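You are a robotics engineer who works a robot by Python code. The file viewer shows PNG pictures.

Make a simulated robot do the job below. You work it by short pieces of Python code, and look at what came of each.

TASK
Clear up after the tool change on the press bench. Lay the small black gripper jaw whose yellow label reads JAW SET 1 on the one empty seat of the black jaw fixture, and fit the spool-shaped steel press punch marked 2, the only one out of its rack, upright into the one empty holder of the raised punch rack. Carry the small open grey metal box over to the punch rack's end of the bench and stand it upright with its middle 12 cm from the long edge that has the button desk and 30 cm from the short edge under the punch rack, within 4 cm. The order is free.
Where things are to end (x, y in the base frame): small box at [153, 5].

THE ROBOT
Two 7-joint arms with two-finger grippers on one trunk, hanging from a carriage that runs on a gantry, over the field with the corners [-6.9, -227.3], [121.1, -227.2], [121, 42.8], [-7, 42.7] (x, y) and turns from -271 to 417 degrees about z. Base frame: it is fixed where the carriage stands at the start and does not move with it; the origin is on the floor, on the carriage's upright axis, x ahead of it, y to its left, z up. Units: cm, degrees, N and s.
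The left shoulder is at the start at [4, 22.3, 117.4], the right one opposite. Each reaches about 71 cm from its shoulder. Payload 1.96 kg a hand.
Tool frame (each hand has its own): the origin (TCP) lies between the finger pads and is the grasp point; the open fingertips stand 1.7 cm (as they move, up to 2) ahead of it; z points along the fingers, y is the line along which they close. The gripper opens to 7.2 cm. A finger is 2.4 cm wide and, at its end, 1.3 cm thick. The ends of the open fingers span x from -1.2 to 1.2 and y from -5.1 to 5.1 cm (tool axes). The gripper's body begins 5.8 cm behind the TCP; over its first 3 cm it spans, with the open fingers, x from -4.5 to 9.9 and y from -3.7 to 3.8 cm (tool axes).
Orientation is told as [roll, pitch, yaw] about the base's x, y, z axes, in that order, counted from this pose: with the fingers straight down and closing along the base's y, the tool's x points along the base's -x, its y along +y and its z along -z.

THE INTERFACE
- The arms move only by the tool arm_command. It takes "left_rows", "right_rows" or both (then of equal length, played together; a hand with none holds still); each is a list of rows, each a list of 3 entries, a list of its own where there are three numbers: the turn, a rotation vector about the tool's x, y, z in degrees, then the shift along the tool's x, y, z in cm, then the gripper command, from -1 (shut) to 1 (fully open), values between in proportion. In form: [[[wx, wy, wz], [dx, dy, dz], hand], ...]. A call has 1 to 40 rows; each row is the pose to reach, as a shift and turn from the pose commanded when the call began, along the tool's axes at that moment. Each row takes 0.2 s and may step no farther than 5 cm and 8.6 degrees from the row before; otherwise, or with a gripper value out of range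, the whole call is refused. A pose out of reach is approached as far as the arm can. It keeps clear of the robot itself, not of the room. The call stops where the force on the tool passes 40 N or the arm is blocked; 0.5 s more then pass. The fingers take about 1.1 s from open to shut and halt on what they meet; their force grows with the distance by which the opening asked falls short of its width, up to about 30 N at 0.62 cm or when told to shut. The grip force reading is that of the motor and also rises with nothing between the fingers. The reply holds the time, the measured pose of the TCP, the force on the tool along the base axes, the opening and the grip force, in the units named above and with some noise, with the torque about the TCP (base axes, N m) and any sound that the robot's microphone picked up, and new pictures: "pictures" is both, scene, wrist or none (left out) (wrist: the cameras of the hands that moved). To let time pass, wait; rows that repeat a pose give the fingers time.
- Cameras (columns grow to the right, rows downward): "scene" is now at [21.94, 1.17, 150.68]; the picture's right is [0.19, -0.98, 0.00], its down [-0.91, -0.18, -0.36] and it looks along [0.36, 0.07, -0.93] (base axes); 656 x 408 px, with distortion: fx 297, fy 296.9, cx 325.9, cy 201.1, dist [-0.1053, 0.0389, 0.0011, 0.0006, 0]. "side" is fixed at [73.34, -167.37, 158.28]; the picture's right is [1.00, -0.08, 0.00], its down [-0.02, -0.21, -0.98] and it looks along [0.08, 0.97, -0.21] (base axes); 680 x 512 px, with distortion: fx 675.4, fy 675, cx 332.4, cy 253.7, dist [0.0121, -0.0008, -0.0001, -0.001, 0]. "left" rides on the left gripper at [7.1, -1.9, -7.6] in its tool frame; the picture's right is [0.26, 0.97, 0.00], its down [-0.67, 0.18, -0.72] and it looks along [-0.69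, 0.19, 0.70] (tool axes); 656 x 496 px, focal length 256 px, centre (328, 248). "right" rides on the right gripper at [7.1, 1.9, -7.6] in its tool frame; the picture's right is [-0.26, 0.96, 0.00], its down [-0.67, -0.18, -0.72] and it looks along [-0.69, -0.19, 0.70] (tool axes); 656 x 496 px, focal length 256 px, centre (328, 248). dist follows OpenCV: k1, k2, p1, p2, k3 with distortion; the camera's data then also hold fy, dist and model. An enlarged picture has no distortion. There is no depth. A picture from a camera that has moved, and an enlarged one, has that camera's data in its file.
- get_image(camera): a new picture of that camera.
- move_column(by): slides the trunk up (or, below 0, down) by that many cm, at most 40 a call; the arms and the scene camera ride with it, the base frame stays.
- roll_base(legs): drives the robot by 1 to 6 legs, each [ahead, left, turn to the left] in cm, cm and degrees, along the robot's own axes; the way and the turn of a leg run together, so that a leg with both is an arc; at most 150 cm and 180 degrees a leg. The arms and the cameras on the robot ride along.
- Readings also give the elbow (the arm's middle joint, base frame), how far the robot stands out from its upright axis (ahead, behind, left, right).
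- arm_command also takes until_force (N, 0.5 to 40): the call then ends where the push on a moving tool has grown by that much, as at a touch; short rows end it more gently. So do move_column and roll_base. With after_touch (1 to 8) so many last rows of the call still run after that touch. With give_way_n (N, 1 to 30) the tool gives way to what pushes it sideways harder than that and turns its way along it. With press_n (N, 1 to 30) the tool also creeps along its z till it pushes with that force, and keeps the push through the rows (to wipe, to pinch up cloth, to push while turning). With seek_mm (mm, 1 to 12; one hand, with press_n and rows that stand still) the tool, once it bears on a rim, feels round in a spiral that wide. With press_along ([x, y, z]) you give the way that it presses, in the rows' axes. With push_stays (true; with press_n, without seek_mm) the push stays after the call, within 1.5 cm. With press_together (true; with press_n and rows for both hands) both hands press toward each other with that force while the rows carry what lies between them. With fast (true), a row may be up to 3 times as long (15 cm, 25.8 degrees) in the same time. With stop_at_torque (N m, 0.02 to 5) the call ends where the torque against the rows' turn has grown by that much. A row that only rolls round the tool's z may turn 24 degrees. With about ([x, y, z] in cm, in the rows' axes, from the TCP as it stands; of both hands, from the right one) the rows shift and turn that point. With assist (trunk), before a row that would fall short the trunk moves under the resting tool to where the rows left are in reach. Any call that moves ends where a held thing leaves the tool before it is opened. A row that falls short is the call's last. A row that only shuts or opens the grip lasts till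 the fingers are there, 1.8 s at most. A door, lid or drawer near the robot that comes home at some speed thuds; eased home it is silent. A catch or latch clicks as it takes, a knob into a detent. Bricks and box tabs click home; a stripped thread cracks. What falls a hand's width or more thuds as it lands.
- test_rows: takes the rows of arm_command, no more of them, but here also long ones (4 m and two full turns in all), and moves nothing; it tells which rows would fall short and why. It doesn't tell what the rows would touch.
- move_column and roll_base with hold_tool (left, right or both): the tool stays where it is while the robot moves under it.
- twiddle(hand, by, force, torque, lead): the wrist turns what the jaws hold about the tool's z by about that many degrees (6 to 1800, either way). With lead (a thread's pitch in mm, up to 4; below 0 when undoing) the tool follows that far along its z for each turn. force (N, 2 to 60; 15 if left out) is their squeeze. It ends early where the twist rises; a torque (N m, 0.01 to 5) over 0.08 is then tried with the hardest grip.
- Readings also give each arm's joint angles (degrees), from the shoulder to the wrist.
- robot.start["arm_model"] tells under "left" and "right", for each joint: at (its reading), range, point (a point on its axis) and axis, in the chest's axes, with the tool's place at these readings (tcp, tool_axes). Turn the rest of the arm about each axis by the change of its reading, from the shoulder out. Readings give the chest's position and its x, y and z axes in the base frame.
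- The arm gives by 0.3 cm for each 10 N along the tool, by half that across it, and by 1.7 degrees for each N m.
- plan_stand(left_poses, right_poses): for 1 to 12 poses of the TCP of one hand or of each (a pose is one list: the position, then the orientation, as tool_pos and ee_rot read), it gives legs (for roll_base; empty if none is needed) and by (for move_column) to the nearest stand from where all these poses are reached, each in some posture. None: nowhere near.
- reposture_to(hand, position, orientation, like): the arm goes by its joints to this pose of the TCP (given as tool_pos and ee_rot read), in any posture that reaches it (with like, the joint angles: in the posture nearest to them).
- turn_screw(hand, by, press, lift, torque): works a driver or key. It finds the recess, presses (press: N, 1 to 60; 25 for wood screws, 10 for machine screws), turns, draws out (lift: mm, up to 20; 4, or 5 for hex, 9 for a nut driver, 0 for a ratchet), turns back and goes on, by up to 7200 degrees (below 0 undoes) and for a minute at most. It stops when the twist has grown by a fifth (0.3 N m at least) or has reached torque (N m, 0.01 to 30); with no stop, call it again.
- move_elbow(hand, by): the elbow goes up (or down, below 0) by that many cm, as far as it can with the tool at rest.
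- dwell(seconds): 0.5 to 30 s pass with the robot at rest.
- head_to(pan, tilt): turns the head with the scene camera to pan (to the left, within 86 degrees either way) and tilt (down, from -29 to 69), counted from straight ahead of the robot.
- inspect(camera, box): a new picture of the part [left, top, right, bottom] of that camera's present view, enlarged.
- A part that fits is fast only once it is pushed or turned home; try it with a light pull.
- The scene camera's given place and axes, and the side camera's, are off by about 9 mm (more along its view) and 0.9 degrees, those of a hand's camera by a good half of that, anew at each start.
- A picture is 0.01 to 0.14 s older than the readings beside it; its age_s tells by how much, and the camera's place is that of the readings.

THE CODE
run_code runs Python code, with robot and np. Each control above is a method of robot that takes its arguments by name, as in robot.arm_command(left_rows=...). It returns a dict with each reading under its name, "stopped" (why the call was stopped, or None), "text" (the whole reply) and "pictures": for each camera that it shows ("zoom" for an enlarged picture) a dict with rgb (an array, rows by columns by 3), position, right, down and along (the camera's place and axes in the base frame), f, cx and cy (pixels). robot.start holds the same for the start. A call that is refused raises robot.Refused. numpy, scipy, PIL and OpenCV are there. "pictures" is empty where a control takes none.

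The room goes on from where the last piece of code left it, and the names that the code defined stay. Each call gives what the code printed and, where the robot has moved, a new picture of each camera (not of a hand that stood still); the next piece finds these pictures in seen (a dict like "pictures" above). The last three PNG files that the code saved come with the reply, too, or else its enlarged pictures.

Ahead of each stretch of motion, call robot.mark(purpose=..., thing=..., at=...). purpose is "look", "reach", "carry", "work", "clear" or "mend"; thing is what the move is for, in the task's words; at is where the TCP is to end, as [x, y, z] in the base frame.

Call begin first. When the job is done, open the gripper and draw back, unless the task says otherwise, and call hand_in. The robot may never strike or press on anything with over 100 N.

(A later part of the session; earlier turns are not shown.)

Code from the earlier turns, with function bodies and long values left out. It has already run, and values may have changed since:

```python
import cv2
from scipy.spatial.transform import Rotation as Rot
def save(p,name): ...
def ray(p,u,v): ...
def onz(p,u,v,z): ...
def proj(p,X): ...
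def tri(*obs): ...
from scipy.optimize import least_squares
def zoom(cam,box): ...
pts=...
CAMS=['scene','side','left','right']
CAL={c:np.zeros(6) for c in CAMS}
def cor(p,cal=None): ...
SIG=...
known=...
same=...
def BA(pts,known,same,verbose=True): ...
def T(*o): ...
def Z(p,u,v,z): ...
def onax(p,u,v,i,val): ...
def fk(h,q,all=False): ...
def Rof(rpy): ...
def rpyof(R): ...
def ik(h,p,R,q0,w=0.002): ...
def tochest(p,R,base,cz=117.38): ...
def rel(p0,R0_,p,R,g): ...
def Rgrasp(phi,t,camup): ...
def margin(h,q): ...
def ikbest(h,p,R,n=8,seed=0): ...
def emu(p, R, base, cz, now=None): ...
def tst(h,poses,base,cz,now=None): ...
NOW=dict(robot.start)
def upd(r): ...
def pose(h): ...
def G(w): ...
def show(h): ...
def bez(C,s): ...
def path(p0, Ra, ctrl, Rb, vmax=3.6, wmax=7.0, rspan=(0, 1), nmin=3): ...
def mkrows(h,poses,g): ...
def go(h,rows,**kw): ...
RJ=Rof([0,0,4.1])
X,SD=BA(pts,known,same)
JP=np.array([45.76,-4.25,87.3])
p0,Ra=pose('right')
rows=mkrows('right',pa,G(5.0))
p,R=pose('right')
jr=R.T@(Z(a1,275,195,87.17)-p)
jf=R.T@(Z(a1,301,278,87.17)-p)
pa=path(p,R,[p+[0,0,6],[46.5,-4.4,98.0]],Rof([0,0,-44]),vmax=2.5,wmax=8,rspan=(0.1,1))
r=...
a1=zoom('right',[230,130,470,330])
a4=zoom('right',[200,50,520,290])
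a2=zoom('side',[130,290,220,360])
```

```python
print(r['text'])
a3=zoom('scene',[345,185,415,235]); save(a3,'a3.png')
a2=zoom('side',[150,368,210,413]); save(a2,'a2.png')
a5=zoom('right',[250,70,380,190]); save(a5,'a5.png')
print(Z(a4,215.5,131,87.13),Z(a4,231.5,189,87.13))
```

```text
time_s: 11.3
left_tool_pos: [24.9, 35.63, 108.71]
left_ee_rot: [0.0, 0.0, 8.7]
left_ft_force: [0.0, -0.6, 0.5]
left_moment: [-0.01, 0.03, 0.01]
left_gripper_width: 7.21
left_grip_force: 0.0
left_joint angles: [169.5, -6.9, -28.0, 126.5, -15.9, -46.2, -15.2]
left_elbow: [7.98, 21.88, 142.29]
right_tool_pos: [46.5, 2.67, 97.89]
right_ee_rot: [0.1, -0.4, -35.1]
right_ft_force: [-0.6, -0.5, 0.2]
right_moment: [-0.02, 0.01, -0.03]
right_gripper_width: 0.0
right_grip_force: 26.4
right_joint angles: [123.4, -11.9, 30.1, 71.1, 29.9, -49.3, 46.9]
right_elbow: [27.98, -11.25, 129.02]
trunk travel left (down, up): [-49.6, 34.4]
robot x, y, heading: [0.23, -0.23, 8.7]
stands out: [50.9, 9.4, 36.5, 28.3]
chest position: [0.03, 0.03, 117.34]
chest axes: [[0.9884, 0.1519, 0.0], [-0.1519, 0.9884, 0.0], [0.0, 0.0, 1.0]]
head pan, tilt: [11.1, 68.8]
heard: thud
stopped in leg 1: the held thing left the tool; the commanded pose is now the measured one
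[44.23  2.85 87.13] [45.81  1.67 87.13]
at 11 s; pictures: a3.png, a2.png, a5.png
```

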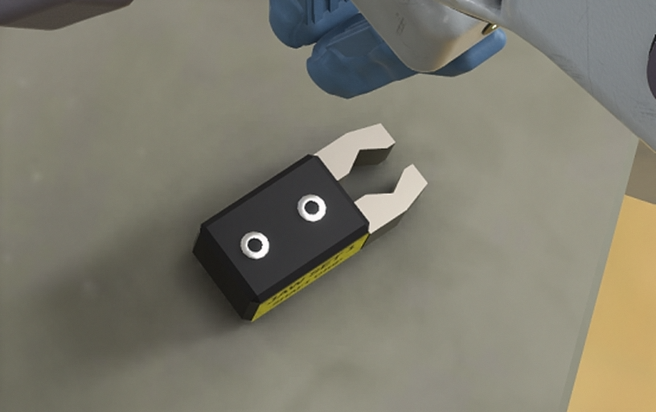

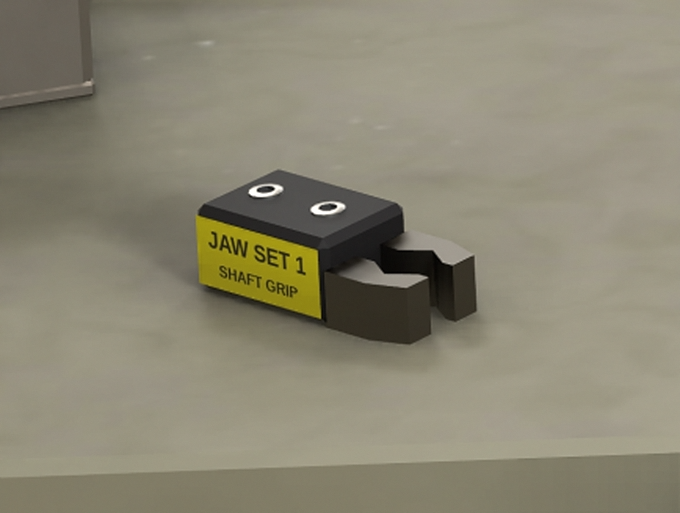

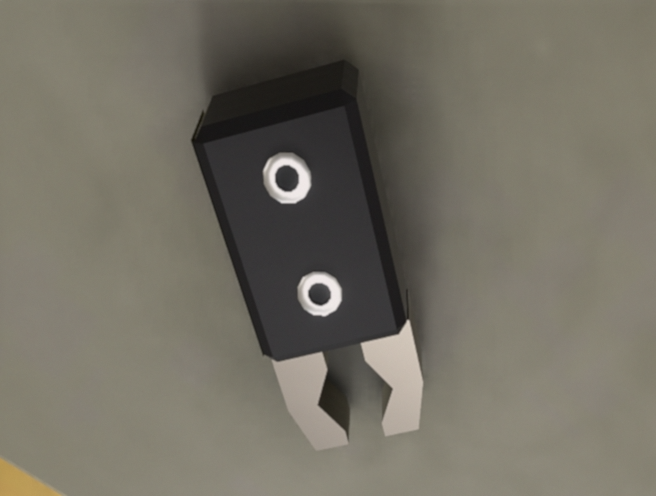

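```python
b1=zoom('right',[205,280,475,375]); save(b1,'b1.png')
b2=zoom('left',[180,295,500,405]); save(b2,'b2.png')
for h,pp in (('right',b1),('left',b2)):
    p,R=pose(h); print(h,'cam in tool',R.T@(pp['position']-p),R.T@pp['along'])
    t,Rt=fk(h,NOW[h+'_joint angles']); Rb=np.array(NOW['chest axes']).T
    print('fk',Rb@t+NOW['chest position'],p)
p,R=pose('right')
for uv in ((287,178),(320,294)): print('hand',Z(a5,*uv,87.13))
for uv in ((254.5,245),(311.5,207)): print('scene',Z(a3,*uv,87.13))
print(T((a5,287,178),(a3,254.5,245),(a2,266,189.5)),T((a5,320,294),(a3,311.5,207),(a2,328,208)))
```

```text
right cam in tool [ 7.13  2.02 -7.71] [-0.69 -0.19  0.7 ]
fk [46.63  2.75 98.06] [46.5   2.67 97.89]
left cam in tool [ 6.95 -2.07 -7.62] [-0.69  0.19  0.7 ]
fk [ 24.98  35.58 108.81] [ 24.9   35.63 108.71]
hand [44.23  2.85 87.13]
hand [45.81  1.68 87.13]
scene [43.97  2.82 87.13]
scene [45.58  1.64 87.13]
(array([44.09,  2.83, 87.1 ]), [0.14, 0.11, 0.04]) (array([45.69,  1.65, 87.09]), [0.13, 0.09, 0.04])
at 11 s; pictures: b1.png, b2.png
```

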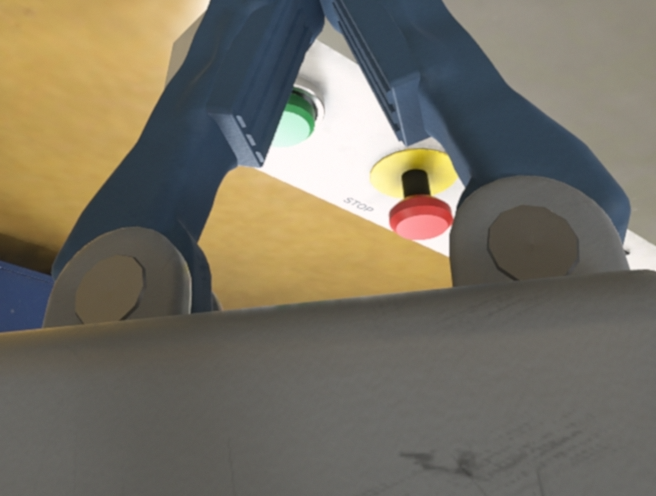

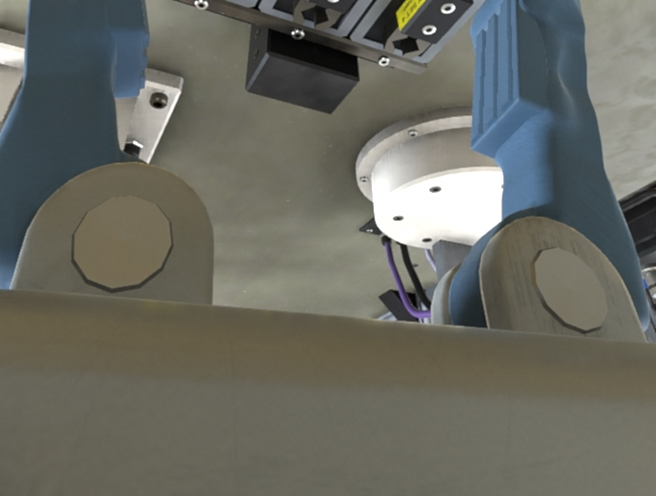

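```python
CT={'right':np.array([7.17,2.0,-7.69]),'left':np.array([7.02,-2.08,-7.55])}
def totool(pp,h):
    p,R=pose(h); q=dict(pp); q['position']=CT[h]
    for k in('right','down','along'): q[k]=R.T@pp[k]
    return q
tb1,tb2,ta1=totool(b1,'right'),totool(b2,'left'),totool(a1,'right')
tool_obs=[('piv',-1,tb1,108,288),('piv',1,tb1,533,243),('piv',-1,tb2,122,243),('piv',1,tb2,570,290),('sr',0,ta1,275,195),('sf',0,ta1,301,278)]
TP={'piv':np.array([1.1,2.3,-5.2]),'sr':np.array([1.45,0,.3]),'sf':np.array([-.5,0,.3])}
pts['jb_rear']=[(a5,287,178),(a3,254.5,245),(a2,266,189.5)]
pts['jb_front']=[(a5,320,294),(a3,311.5,207),(a2,328,208)]
same+= [('jb_rear','jaw_rear',2,.02),('jb_front','jaw_rear',2,.02)]
def BA(verbose=True):
    names=list(pts); X0=np.array([T(*pts[k])[0] for k in names]); tn=list(TP)
    # each standing pose of a riding camera gets its own small reading error
    keys=sorted({(p['cam'],)+tuple(np.round(p['position'],2)) for k in names for p,_,_ in pts[k] if p['cam']!='side'})
    n1=24+3*len(names); n2=n1+3*len(tn)
    def res(x,show=False):
        cal={c:x[6*i:6*i+6] for i,c in enumerate(CAMS)}; X=dict(zip(names,x[24:n1].reshape(-1,3)))
        Tt=dict(zip(tn,x[n1:n2].reshape(-1,3))); E=dict(zip(keys,x[n2:].reshape(-1,3)))
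        r=list(x[n2:]/0.08);cache={}
        def cc(p):
            if id(p) not in cache:
                q=cor(p,cal); q['position']=q['position']+E.get((p['cam'],)+tuple(np.round(p['position'],2)),0); cache[id(p)]=q
            return cache[id(p)]
        for c in CAMS: r+=list(cal[c]/SIG[c])
        for k in names:
            e=[]
            for p,u,v in pts[k]:
                q=cc(p); d=(X[k]-q['position'])@q['along']; sg=np.hypot(1.2,0.03*p['f']/d)
                ee=(proj(q,X[k])-[u,v]); r+=list(ee/sg); e.append(round(float(np.linalg.norm(ee)*d/p['f']),2))
            if show: print(k,X[k],e)
        for p,u,v,Y,s in known:
            q=cc(p); d=(np.array(Y)-q['position'])@q['along']; ee=(proj(q,Y)-[u,v])*d/p['f']; r+=list(ee/s)
        for k,sg,p,u,v in tool_obs:
            Y=Tt[k]*[1,sg,1]; q=cc(p); d=(Y-q['position'])@q['along']; ee=(proj(q,Y)-[u,v])*d/p['f']; r+=list(ee/(.02 if sg else .06))
            if show: print(k,Y,ee)
        r+=[(Tt['piv'][0]-1.1)/.15,Tt['sr'][1],Tt['sf'][1],(Tt['sr'][2]-.3)/.12,(Tt['sf'][2]-Tt['sr'][2])/.03,(Tt['sr'][0]-Tt['sf'][0]-2)/.03,(Tt['sr'][0]-1.43)/.12]
        for a,b,i,s in same: r.append((X[a][i]-X[b][i])/s)
        return np.array(r)
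    x0=np.r_[np.concatenate([CAL[c] for c in CAMS]),X0.ravel(),np.concatenate([TP[k] for k in tn]),np.zeros(3*len(keys))]
    o=least_squares(res,x0,loss='soft_l1',f_scale=2,max_nfev=15)
    for i,c in enumerate(CAMS): CAL[c]=o.x[6*i:6*i+6]
    sd=np.sqrt(np.diag(np.linalg.inv(o.jac.T@o.jac)))
    if verbose: res(o.x,True)
    for i,c in enumerate(CAMS): print(c,CAL[c],sd[6*i:6*i+6])
    print('cost',o.cost,len(o.fun)-len(o.x))
    return dict(zip(names,o.x[24:n1].reshape(-1,3))),dict(zip(names,sd[24:n1].reshape(-1,3)))
X,SD=BA()
```

```text
jaw_rear [44.49 -4.58 87.16] [0.01, 0.01, 0.03, 0.01, 0.01]
jaw_front [46.47 -4.44 87.16] [0.01, 0.01, 0.02, 0.01, 0.01]
plate_near [32.38 25.05 86.26] [0.02, 0.04]
plate_far [46.65 25.1  86.25] [0.05, 0.04, 0.03]
rail1 [42.26 28.98 91.14] [0.01, 0.01, 0.02]
rail2 [42.26 35.61 91.14] [0.02, 0.01, 0.02]
rail3 [42.25 42.28 91.14] [0.01, 0.0, 0.09]
j2_front [37.11 35.66 92.67] [0.02, 0.03, 0.07]
j2_rear [35.1  35.64 92.67] [0.05, 0.03, 0.04]
j3_front [37.1  42.33 92.67] [0.01, 0.01, 0.0]
bench_screw [29.05 -3.28 85.03] [0.01, 0.02]
bench_screw2 [104.76  -3.28  85.03] [0.02, 0.03, 0.06]
box_fl_in [34.62 22.97 92.07] [0.03, 0.12, 0.03]
box_fr_in [37.57 14.39 92.06] [0.01, 0.02, 0.01]
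box_nr_in [30.04 11.85 92.07] [0.04, 0.13, 0.02]
punch_top [98.88 18.2  95.41] [0.02, 0.03, 0.05]
punch_s1 [97.21 19.95 90.23] [0.02, 0.01, 0.01]
punch_s2 [100.56  16.5   90.23] [0.02, 0.01, 0.01]
press1 [58.44 20.78 87.73] [0.03, 0.07]
press2 [74.91 20.79 87.73] [0.04, 0.07]
press3 [92.03 20.77 87.73] [0.04, 0.06, 0.06]
press4 [58.44 35.91 87.73] [0.07, 0.13]
jb_rear [44.09  2.57 87.16] [0.0, 0.01, 0.01]
jb_front [45.69  1.38 87.16] [0.01, 0.01, 0.01]
piv [ 1.03 -2.45 -4.93] [-0.    0.03]
piv [ 1.03  2.45 -4.93] [-0.   -0.02]
piv [ 1.03 -2.45 -4.93] [ 0.   -0.01]
piv [ 1.03  2.45 -4.93] [-0.    0.01]
sr [ 1.41 -0.    0.3 ] [-0.01 -0.01]
sf [-0.59  0.    0.3 ] [0.01 0.01]
scene [-1.14  0.29 -1.   -0.34  0.19 -0.01] [0.26 0.19 0.2  0.14 0.19 0.08]
side [-0.11  0.3  -0.94  0.02 -0.16  0.21] [0.35 0.33 0.47 0.1  0.09 0.08]
left [-0.22  0.11  0.93 -0.5  -0.02 -0.19] [0.05 0.09 0.12 0.19 0.18 0.13]
right [-0.43  0.15 -0.44 -0.02  0.06 -0.45] [0.03 0.08 0.14 0.13 0.1  0.11]
cost 23.096649505937055 112
at 11 s; pictures: none, as the robot has not moved
```

```python
d=X['jb_front']-X['jb_rear']; yaw=np.degrees(np.arctan2(d[1],d[0])); d/=np.linalg.norm(d)
JP=(X['jb_front']+X['jb_rear'])/2+0.35*d; JP[2]=87.12; RJ=Rof([0,0,yaw]); print(JP,yaw)
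robot.mark(purpose='mend',thing='gripper jaw JAW SET 1',at=JP.tolist())
p0,Ra=pose('right')
pa=path(p0,Ra,[JP+[0,0,7],JP+[0,0,4],JP],RJ,vmax=1.3)
rows=mkrows('right',pa,G(5.0)); rows.append([rows[-1][0],rows[-1][1],-1.0])
print(len(rows),robot.test_rows(right_rows=rows)['text'])
r=go('right',rows,pictures='both')
c1=zoom('right',[230,130,470,330]); save(c1,'c1.png')
c2=zoom('side',[140,345,230,415]); save(c2,'c2.png')
```

```text
[45.17  1.77 87.12] -36.46266315654865
13 every row is in reach
stopped None t 14.9 base [0.23, -0.23, 8.7] chest [0.03, 0.03, 117.34]
{'tool_pos': [45.12, 1.91, 87.25], 'ee_rot': [0.1, 0.3, -36.6], 'ft_force': [-0.1, -0.6, 0.7], 'moment': [0.01, 0.0, 0.0], 'gripper_width': 2.82, 'grip_force': 26.0, 'joint angles': [108.9, -12.0, 27.5, 70.8, 27.4, -36.0, 48.8], 'elbow': [30.85, -11.4, 123.2]}
at 15 s; pictures: scene, right, side, c1.png, c2.png
```

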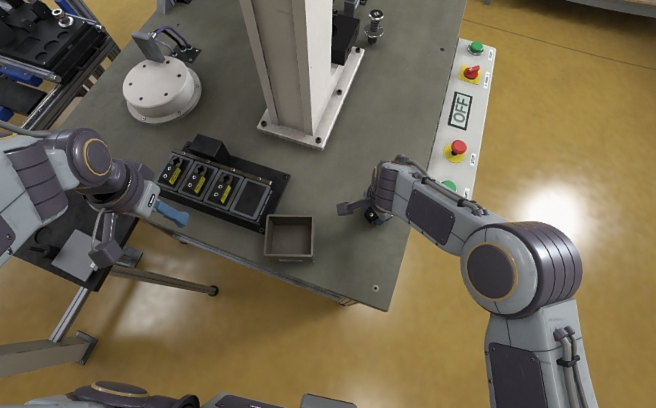

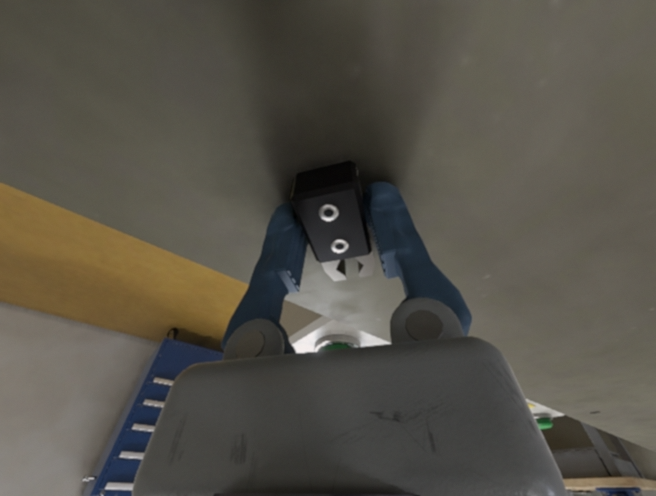

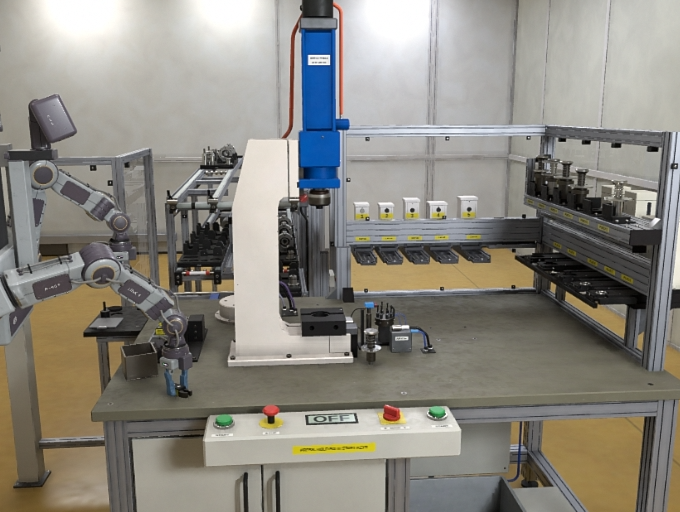

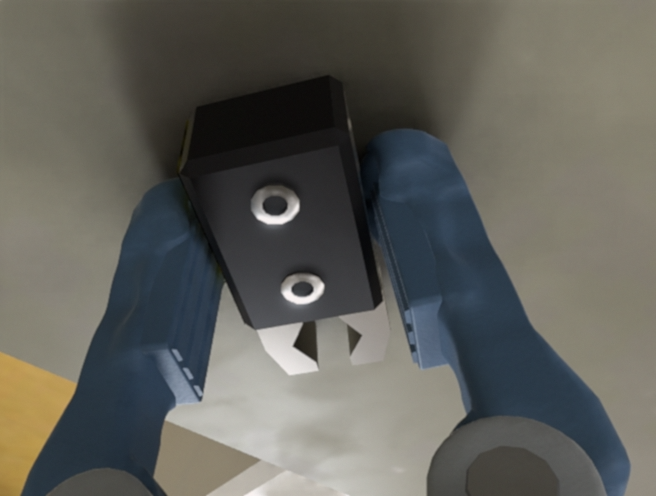

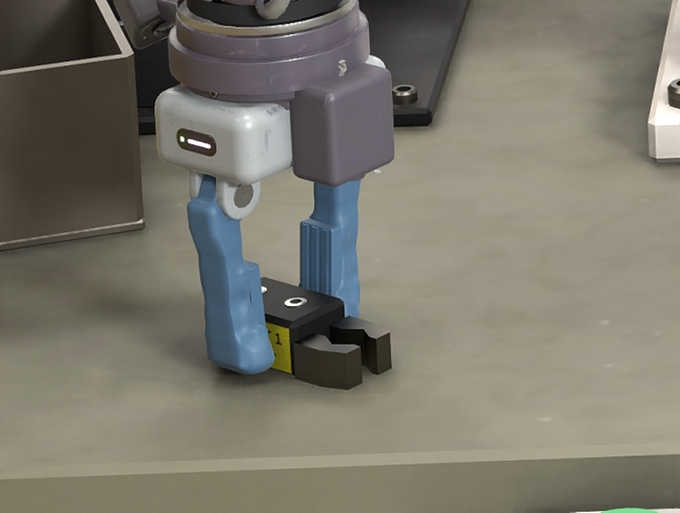

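```python
p,R=pose('right'); JG=(p.copy(),R.copy())
tc1=cor(totool(c1,'right'))
def ontool(pp,u,v,i,val):
    o,d=ray(pp,u,v); return o+d*(val-o[i])/d[i]
print('screws in tool',ontool(tc1,275,205,2,0.06),ontool(tc1,302,289,2,0.06))
robot.mark(purpose='carry',thing='gripper jaw JAW SET 1',at=[36.4,29.0,92.75])
tgt=Rot.from_euler('z',-36.3,degrees=True).apply([36.4,29.0,96.3])
pa=path(p,R,[p+[0,0,5],tgt],Rof([0,0,-36.3]),vmax=2.0)
r=go('right',mkrows('right',pa,-1))
c3=zoom('right',[230,130,470,330])
def screws(pp):
    g=cv2.cvtColor(pp['rgb'],cv2.COLOR_RGB2GRAY).astype(float); out=[]
    for u,v in ((275,205),(302,289)):
        w=g[v-32:v+33,u-36:u+37]; m=w>(np.median(w)+w.max())/2; yy,xx=np.nonzero(m); out.append([u-36+(xx.min()+xx.max())/2,v-32+(yy.min()+yy.max())/2])
    return np.array(out)
sl=np.abs(screws(c3)-screws(c1)).max(); print('slide px',sl)
if r['stopped'] is None and r['right_gripper_width']>2.5 and sl<5:
    r=upd(robot.roll_base(legs=[[0,0,36.3]])); show('right')
c3=zoom('right',[230,130,470,330]); save(c3,'c3.png')
c4=zoom('right',[200,50,520,290]); save(c4,'c4.png')
c2=zoom('side',[130,290,220,360]); save(c2,'c2.png')
```

```text
screws in tool [1.34 0.   0.06] [-0.66 -0.01  0.06]
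stopped None t 16.7 base [0.23, -0.23, 8.7] chest [0.03, 0.03, 117.34]
{'tool_pos': [46.58, 1.79, 96.31], 'ee_rot': [-0.1, -0.2, -36.2], 'ft_force': [-0.1, 0.2, -1.7], 'moment': [-0.01, 0.01, -0.03], 'gripper_width': 2.82, 'grip_force': 30.4, 'joint angles': [121.5, -10.7, 29.6, 72.4, 29.7, -46.7, 47.2], 'elbow': [28.94, -11.89, 128.33]}
slide px 8.5
at 17 s; pictures: scene, right, side, c3.png, c4.png, c2.png
```

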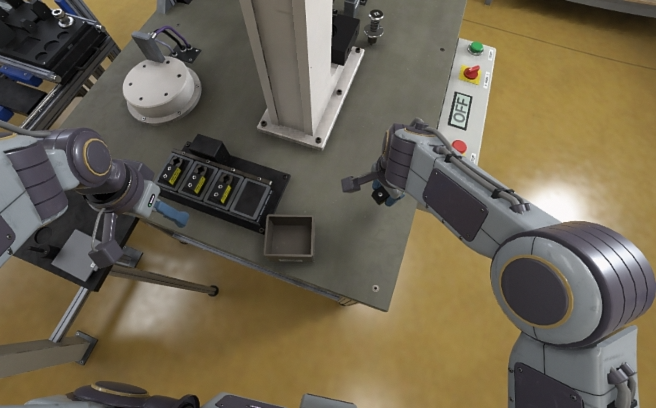

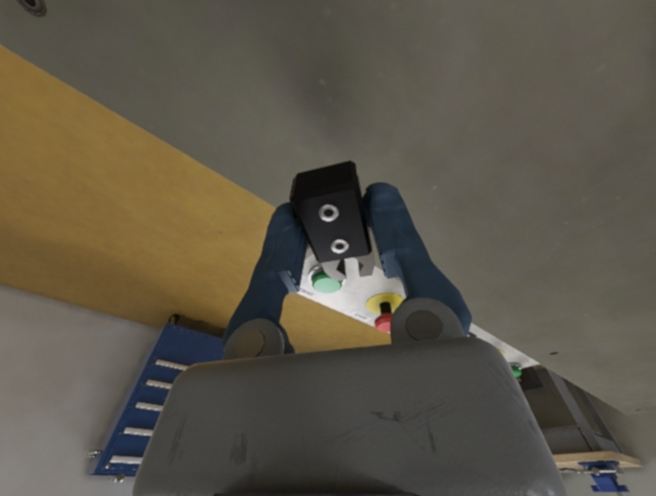

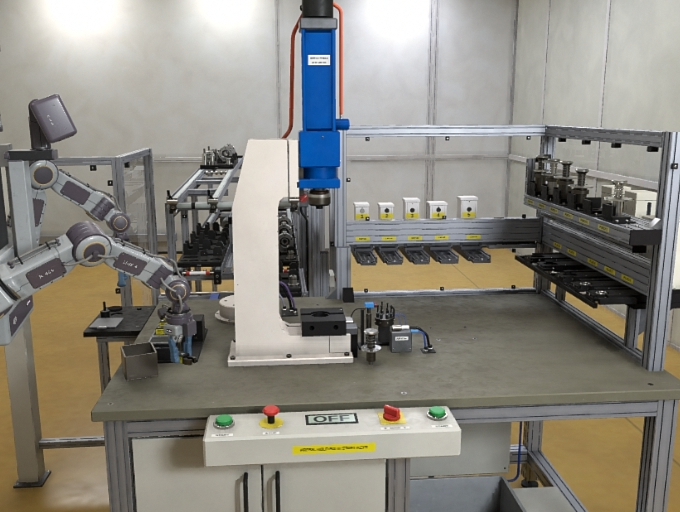

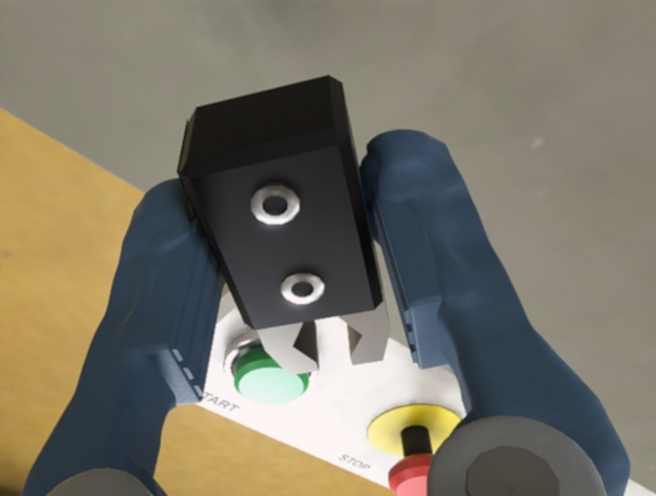

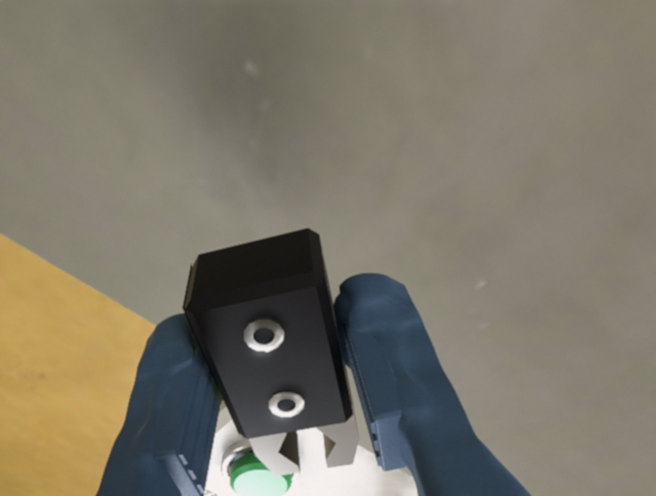

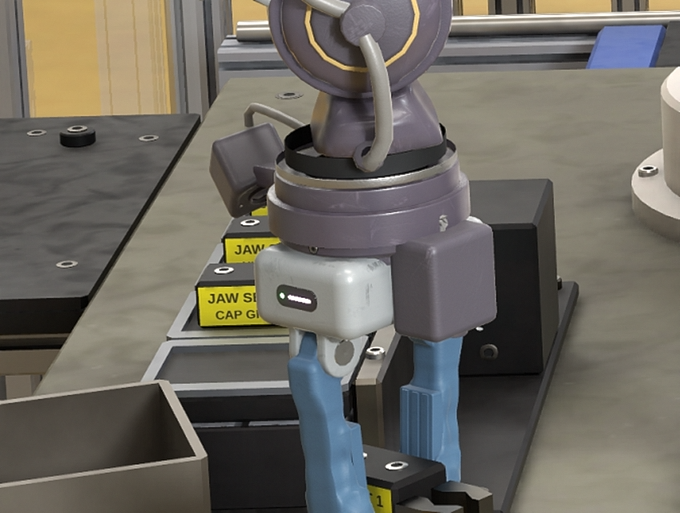

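```python
robot.mark(purpose='carry',thing='gripper jaw JAW SET 1',at=[36.4,29.0,92.75])
r=upd(robot.roll_base(legs=[[0,0,36.3]])); show('right')
c4=zoom('right',[200,50,520,290]); save(c4,'c4.png')
c2=zoom('side',[130,290,220,360]); save(c2,'c2.png')
c5=zoom('scene',[310,170,470,290]); save(c5,'c5.png')
for P_ in ([33.7,26.6,90.55],[33.7,31.4,90.55],[41.15,26.6,90.55],X['j2_rear'],X['j2_front'],X['plate_near']): print(P_,proj(cor(c4),P_))
```

```text
stopped None t 18.9 base [0.1, 0.19, 44.4] chest [0.04, 0.02, 117.34]
{'tool_pos': [36.8, 28.65, 96.32], 'ee_rot': [0.1, -0.2, -0.2], 'ft_force': [-0.1, 0.1, -1.3], 'moment': [0.01, 0.02, 0.01], 'gripper_width': 2.82, 'grip_force': 30.2, 'joint angles': [121.5, -10.7, 29.6, 72.4, 29.7, -46.6, 47.1], 'elbow': [30.42, 7.45, 128.71]}
[33.7, 26.6, 90.55] [166.95 167.19]
[33.7, 31.4, 90.55] [355.72 113.43]
[41.15, 26.6, 90.55] [248.58 376.47]
[35.1  35.64 92.67] [577.05 159.44]
[37.11 35.66 92.67] [564.78 243.52]
[32.38 25.05 86.26] [120.53  79.85]
at 19 s; pictures: scene, right, left, side, c4.png, c2.png, c5.png
```

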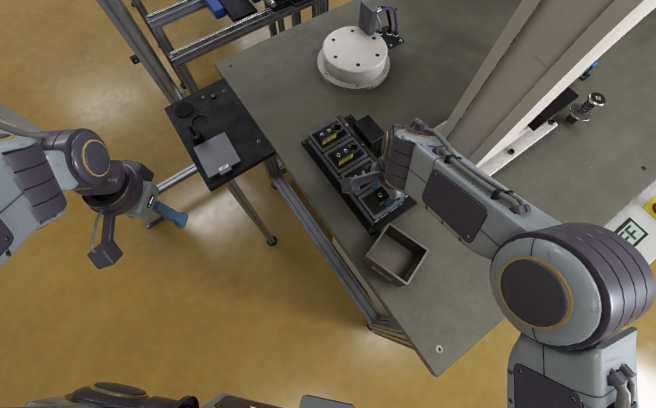

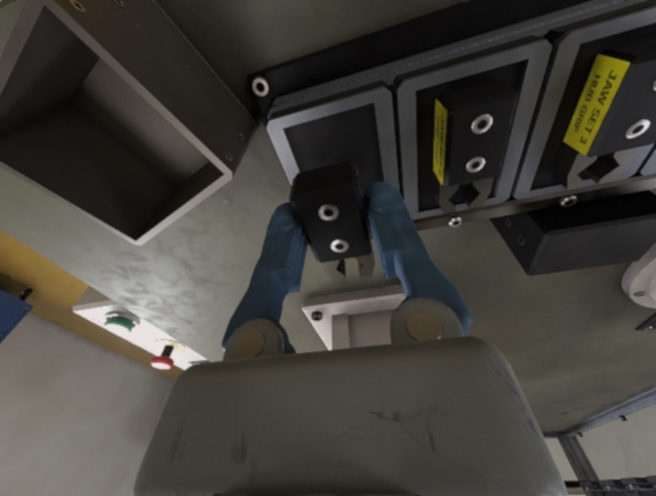

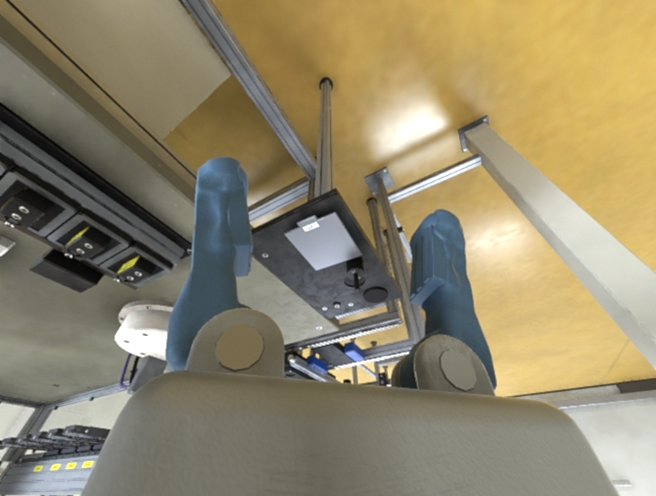

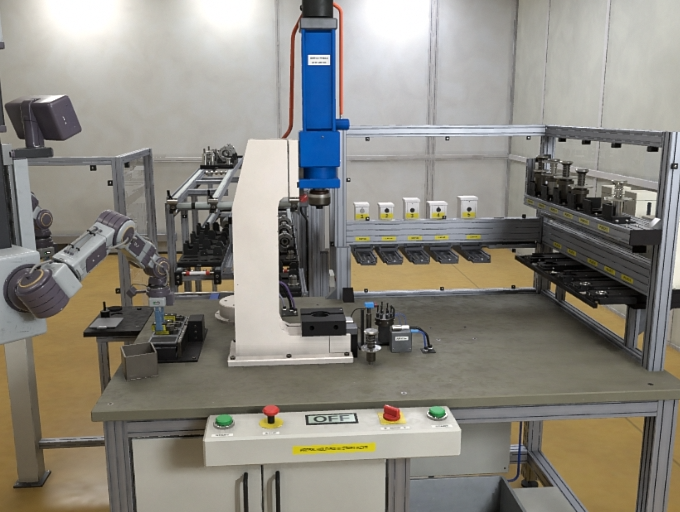

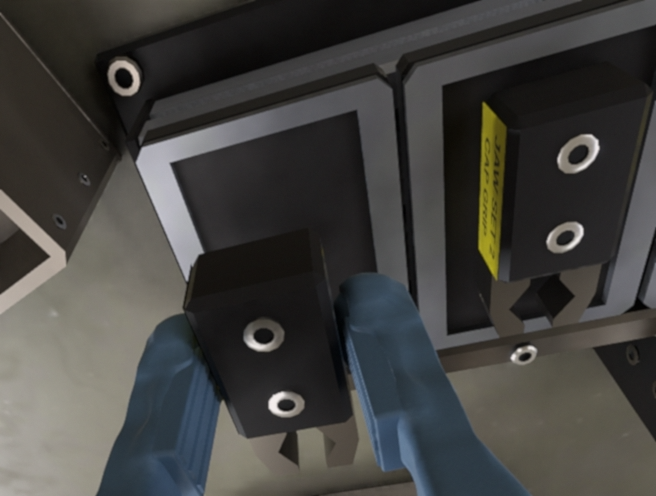

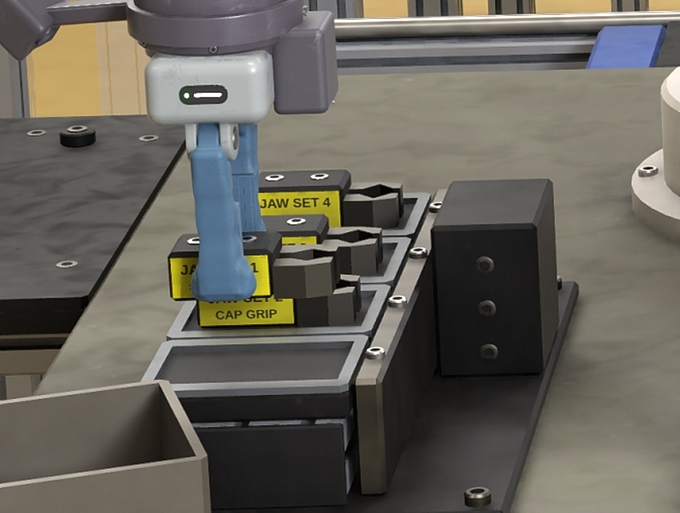

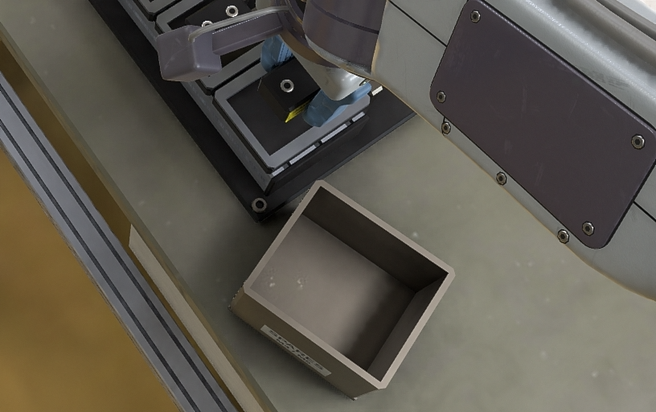

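```python
p,R=pose('right')
def viatool(pp,h):
    q=cor(totool(pp,h)); p,R=pose(h); q['position']=p+R@q['position']
    for k in('right','down','along'): q[k]=R@q[k]
    return q
w4=viatool(c4,'right')
a=ontool(w4,578.5,154,2,92.67); b=ontool(w4,565.5,237,2,92.67); sa=ontool(w4,171,163,2,90.55); sb=ontool(w4,357,111,2,90.55)
print(a,b,sa,sb)
SP=np.array([(a[0]+b[0])/2+0.34,(sa[1]+sb[1])/2,92.74]); print(SP)
robot.mark(purpose='carry',thing='gripper jaw JAW SET 1',at=SP.tolist())
pa=path(p,R,[SP+[0,0,2.5],SP+[0,0,1.5],SP+[0,0,0.4]],Rof([0,0,0]),vmax=0.5)+[(SP+[0,0,dz],Rof([0,0,0])) for dz in (0.25,0.1,0,-0.1,-0.2,-0.3)]
r=go('right',mkrows('right',pa,-1),until_force=3)
c4=zoom('right',[200,90,520,330]); save(c4,'c4.png')
c2=zoom('side',[130,290,220,360]); save(c2,'c2.png')
```

```text
[35.17 35.67 92.67] [37.15 35.67 92.67] [33.78 26.6  90.55] [33.8  31.37 90.55]
[36.5  28.99 92.74]
stopped stopped in row 15 (right hand): the force on the tool changed by as much as was asked; the commanded pose now lies on the row's line, as far along as the tool got t 22.4 base [0.1, 0.19, 44.4] chest [0.03, 0.03, 117.34]
{'tool_pos': [36.47, 29.15, 92.63], 'ee_rot': [0.1, -0.2, -0.2], 'ft_force': [0.2, 0.4, -0.2], 'moment': [0.01, 0.03, -0.02], 'gripper_width': 2.82, 'grip_force': 30.0, 'joint angles': [115.9, -12.1, 28.5, 69.9, 28.9, -43.4, 47.6], 'elbow': [30.63, 8.41, 126.17]}
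at 22 s; pictures: scene, right, side, c4.png, c2.png
```

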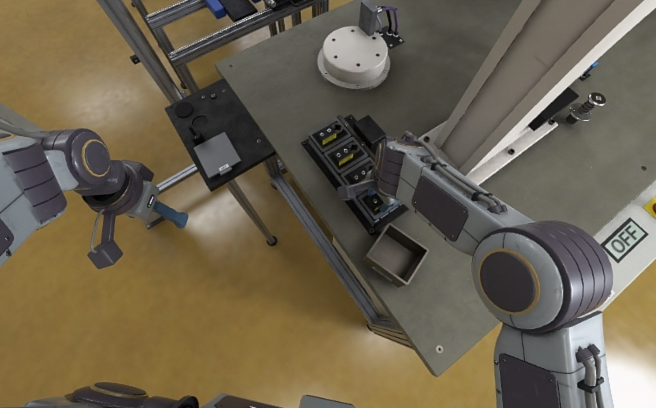

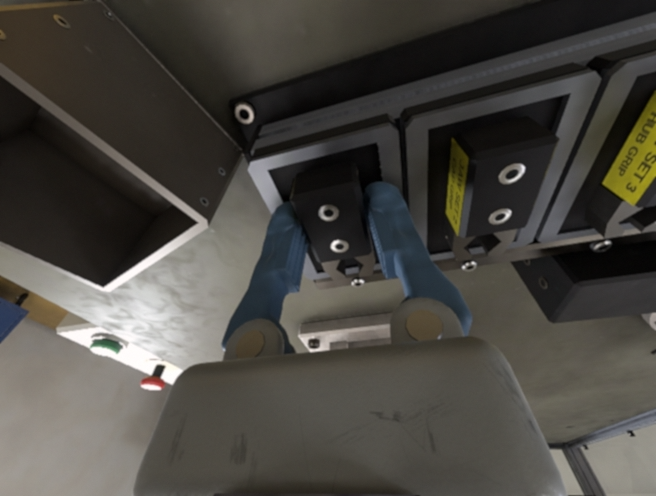

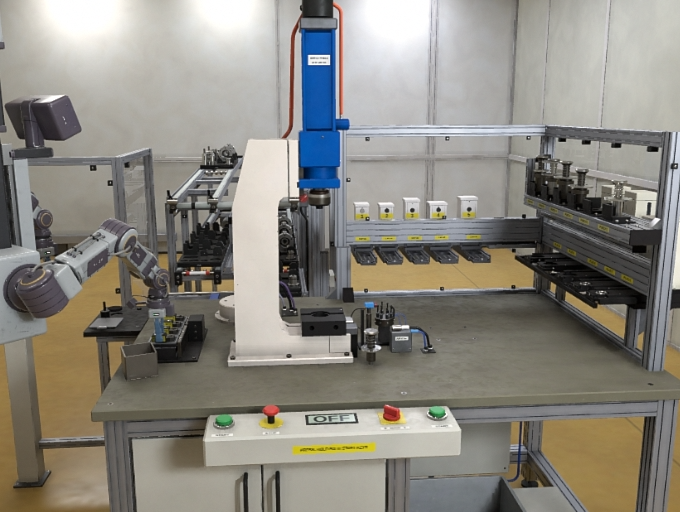

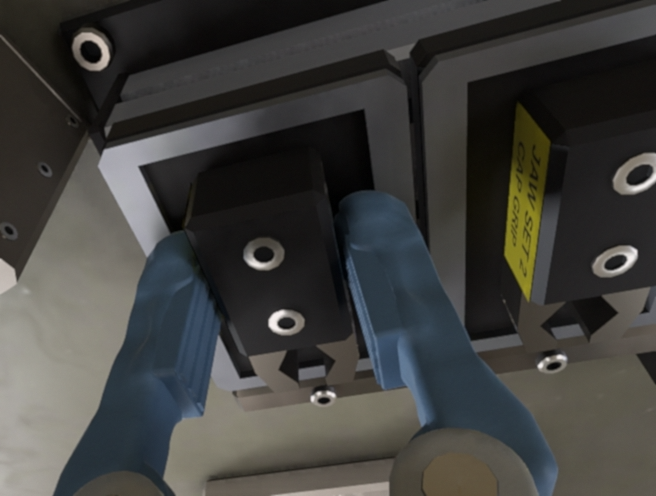

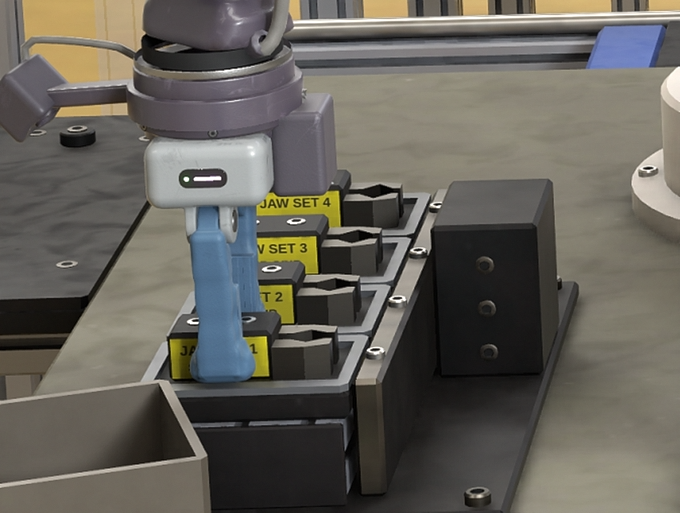

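```python
q=cor(ta1)
for nm,(u,v,xt) in dict(pr=(367,328,.9),pt=(303,212,.9),prf=(383,385,-.9),mr=(207,353,.9),mt=(265,222,.9),mrf=(234,406,-.9),mtf=(297,262,-.9)).items(): print(nm,ontool(q,u,v,0,xt))
q=cor(totool(c1,'right'))
for nm,(u,v,xt) in dict(pr=(411,305,.9),pt=(376,195,.9),prf=(420,368,-.9),mr=(168,346,.9),mt=(197,228,.9),mrf=(201,400,-.9),mtf=(222,270,-.9)).items(): print('2.8',nm,ontool(q,u,v,0,xt))
print('box from the turned head',[Z(c5,u,v,92.07) for u,v in [(321,186),(448,272),(380,381),(250,288)]])
wd=X['box_fr_in']-X['box_nr_in']; BY=np.degrees(np.arctan2(wd[1],wd[0])); nout=np.array([np.sin(np.radians(BY)),-np.cos(np.radians(BY)),0])
WALL=(X['box_fr_in']+X['box_nr_in'])/2+0.2*nout
BC=(X['box_fl_in']+X['box_nr_in'])/2
RB=Rof([10,0,BY]); print('tool z',RB[:,2],'nout',nout)
pinch=np.array([WALL[0],WALL[1],89.0]); BP=pinch-1.5*RB[:,2]; print(BY,WALL,BC,BP)
p,R=pose('right')
pa1=[(p,R)]+path(p,R,[p+[0,0,4]],R,vmax=1.6)
pa2=path(p+[0,0,4],R,[p+[0,-5,6],BP+[0,0,9],BP+[0,0,7],BP],RB,vmax=2.6,rspan=(0,.6))
for x,_ in pa2: print(x)
print(robot.test_rows(right_rows=mkrows('right',pa1+pa2,G(4)))['text'])
```

```text
pr [ 0.9   1.18 -2.43]
pt [0.9  0.37 0.34]
prf [-0.9   1.19 -2.11]
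mr [ 0.9  -1.11 -2.4 ]
mt [ 0.9  -0.3   0.28]
mrf [-0.9  -1.29 -2.09]
mtf [-0.9  -0.15  1.12]
2.8 pr [ 0.9  -2.81 -0.61]
2.8 pt [ 0.9  -3.14  2.86]
2.8 prf [-0.9  -4.15 -0.28]
2.8 mr [  0.9  -11.75   4.23]
2.8 mt [  0.9  -10.99   9.12]
2.8 mrf [ -0.9  -12.5    3.46]
2.8 mtf [ -0.9  -11.99   8.99]
box from the turned head [array([34.47, 23.06, 92.07]), array([37.43, 14.51, 92.07]), array([29.91, 11.92, 92.07]), array([26.94, 20.49, 92.07])]
tool z [-0.06  0.16 -0.98] nout [ 0.32 -0.95  0.  ]
18.663971674666644 [33.86 12.93 92.07] [32.33 17.41 92.07] [33.95 12.68 90.48]
[36.45 28.4  96.9 ]
[36.36 27.07 97.29]
[36.17 25.28 97.7 ]
[35.87 23.12 98.04]
[35.49 20.72 98.26]
[35.04 18.21 98.25]
[34.57 15.74 97.8 ]
[34.17 13.76 96.5 ]
[33.99 12.9  94.5 ]
[33.95 12.71 92.66]
[33.95 12.68 91.28]
[33.95 12.68 90.48]
every row is in reach
at 22 s; pictures: scene, side
```

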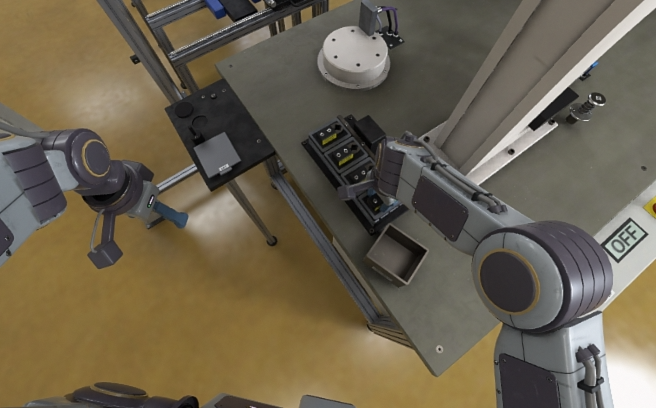

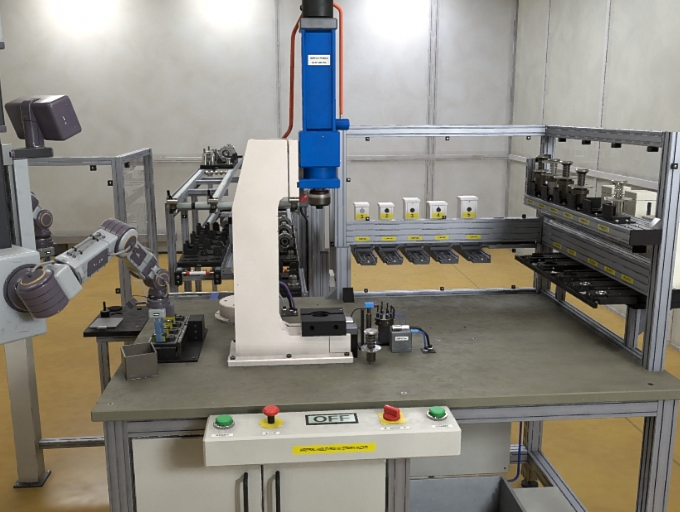

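```python
RB=Rof([14,0,BY]); BP=pinch-1.5*RB[:,2]
p,R=pose('right')
robot.mark(purpose='clear',thing='gripper jaw JAW SET 1',at=(p+[0,0,4]).tolist())
pa1=[(p,R)]+path(p,R,[p+[0,0,4]],R,vmax=1.6)
r=go('right',mkrows('right',pa1,G(4.0)))
if r['stopped'] is None:
    p,R=pose('right')
    robot.mark(purpose='reach',thing='small open grey metal box',at=BP.tolist())
    pa2=path(p,R,[p+[0,-5,2],BP+[0,0,9],BP+[0,0,7],BP],RB,vmax=2.6,rspan=(0,.6))
    r=go('right',mkrows('right',pa2,G(4.0)),pictures='both')
c4=zoom('right',[200,90,520,330]); save(c4,'c4.png')
c2=zoom('side',[110,300,220,385]); save(c2,'c2.png')
c5=zoom('scene',[320,140,440,235]); save(c5,'c5.png')
```

```text
stopped None t 24.4 base [0.1, 0.19, 44.4] chest [0.03, 0.03, 117.34]
{'tool_pos': [36.39, 29.27, 96.82], 'ee_rot': [0.1, -0.2, -0.2], 'ft_force': [-0.2, -0.5, 1.2], 'moment': [-0.03, -0.01, -0.03], 'gripper_width': 3.94, 'grip_force': 0.0, 'joint angles': [121.9, -11.2, 29.9, 71.6, 30.0, -47.6, 47.3], 'elbow': [30.3, 7.34, 128.68]}
stopped None t 27.3 base [0.1, 0.19, 44.4] chest [0.03, 0.03, 117.34]
{'tool_pos': [33.92, 12.32, 90.36], 'ee_rot': [13.9, 0.3, 18.8], 'ft_force': [-0.1, 0.3, 0.7], 'moment': [0.03, -0.01, -0.02], 'gripper_width': 3.94, 'grip_force': 0.1, 'joint angles': [130.2, 18.6, 21.3, 126.2, 15.3, -1.5, 23.6], 'elbow': [38.57, -3.44, 131.52]}
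at 27 s; pictures: scene, right, side, c4.png, c2.png, c5.png
```

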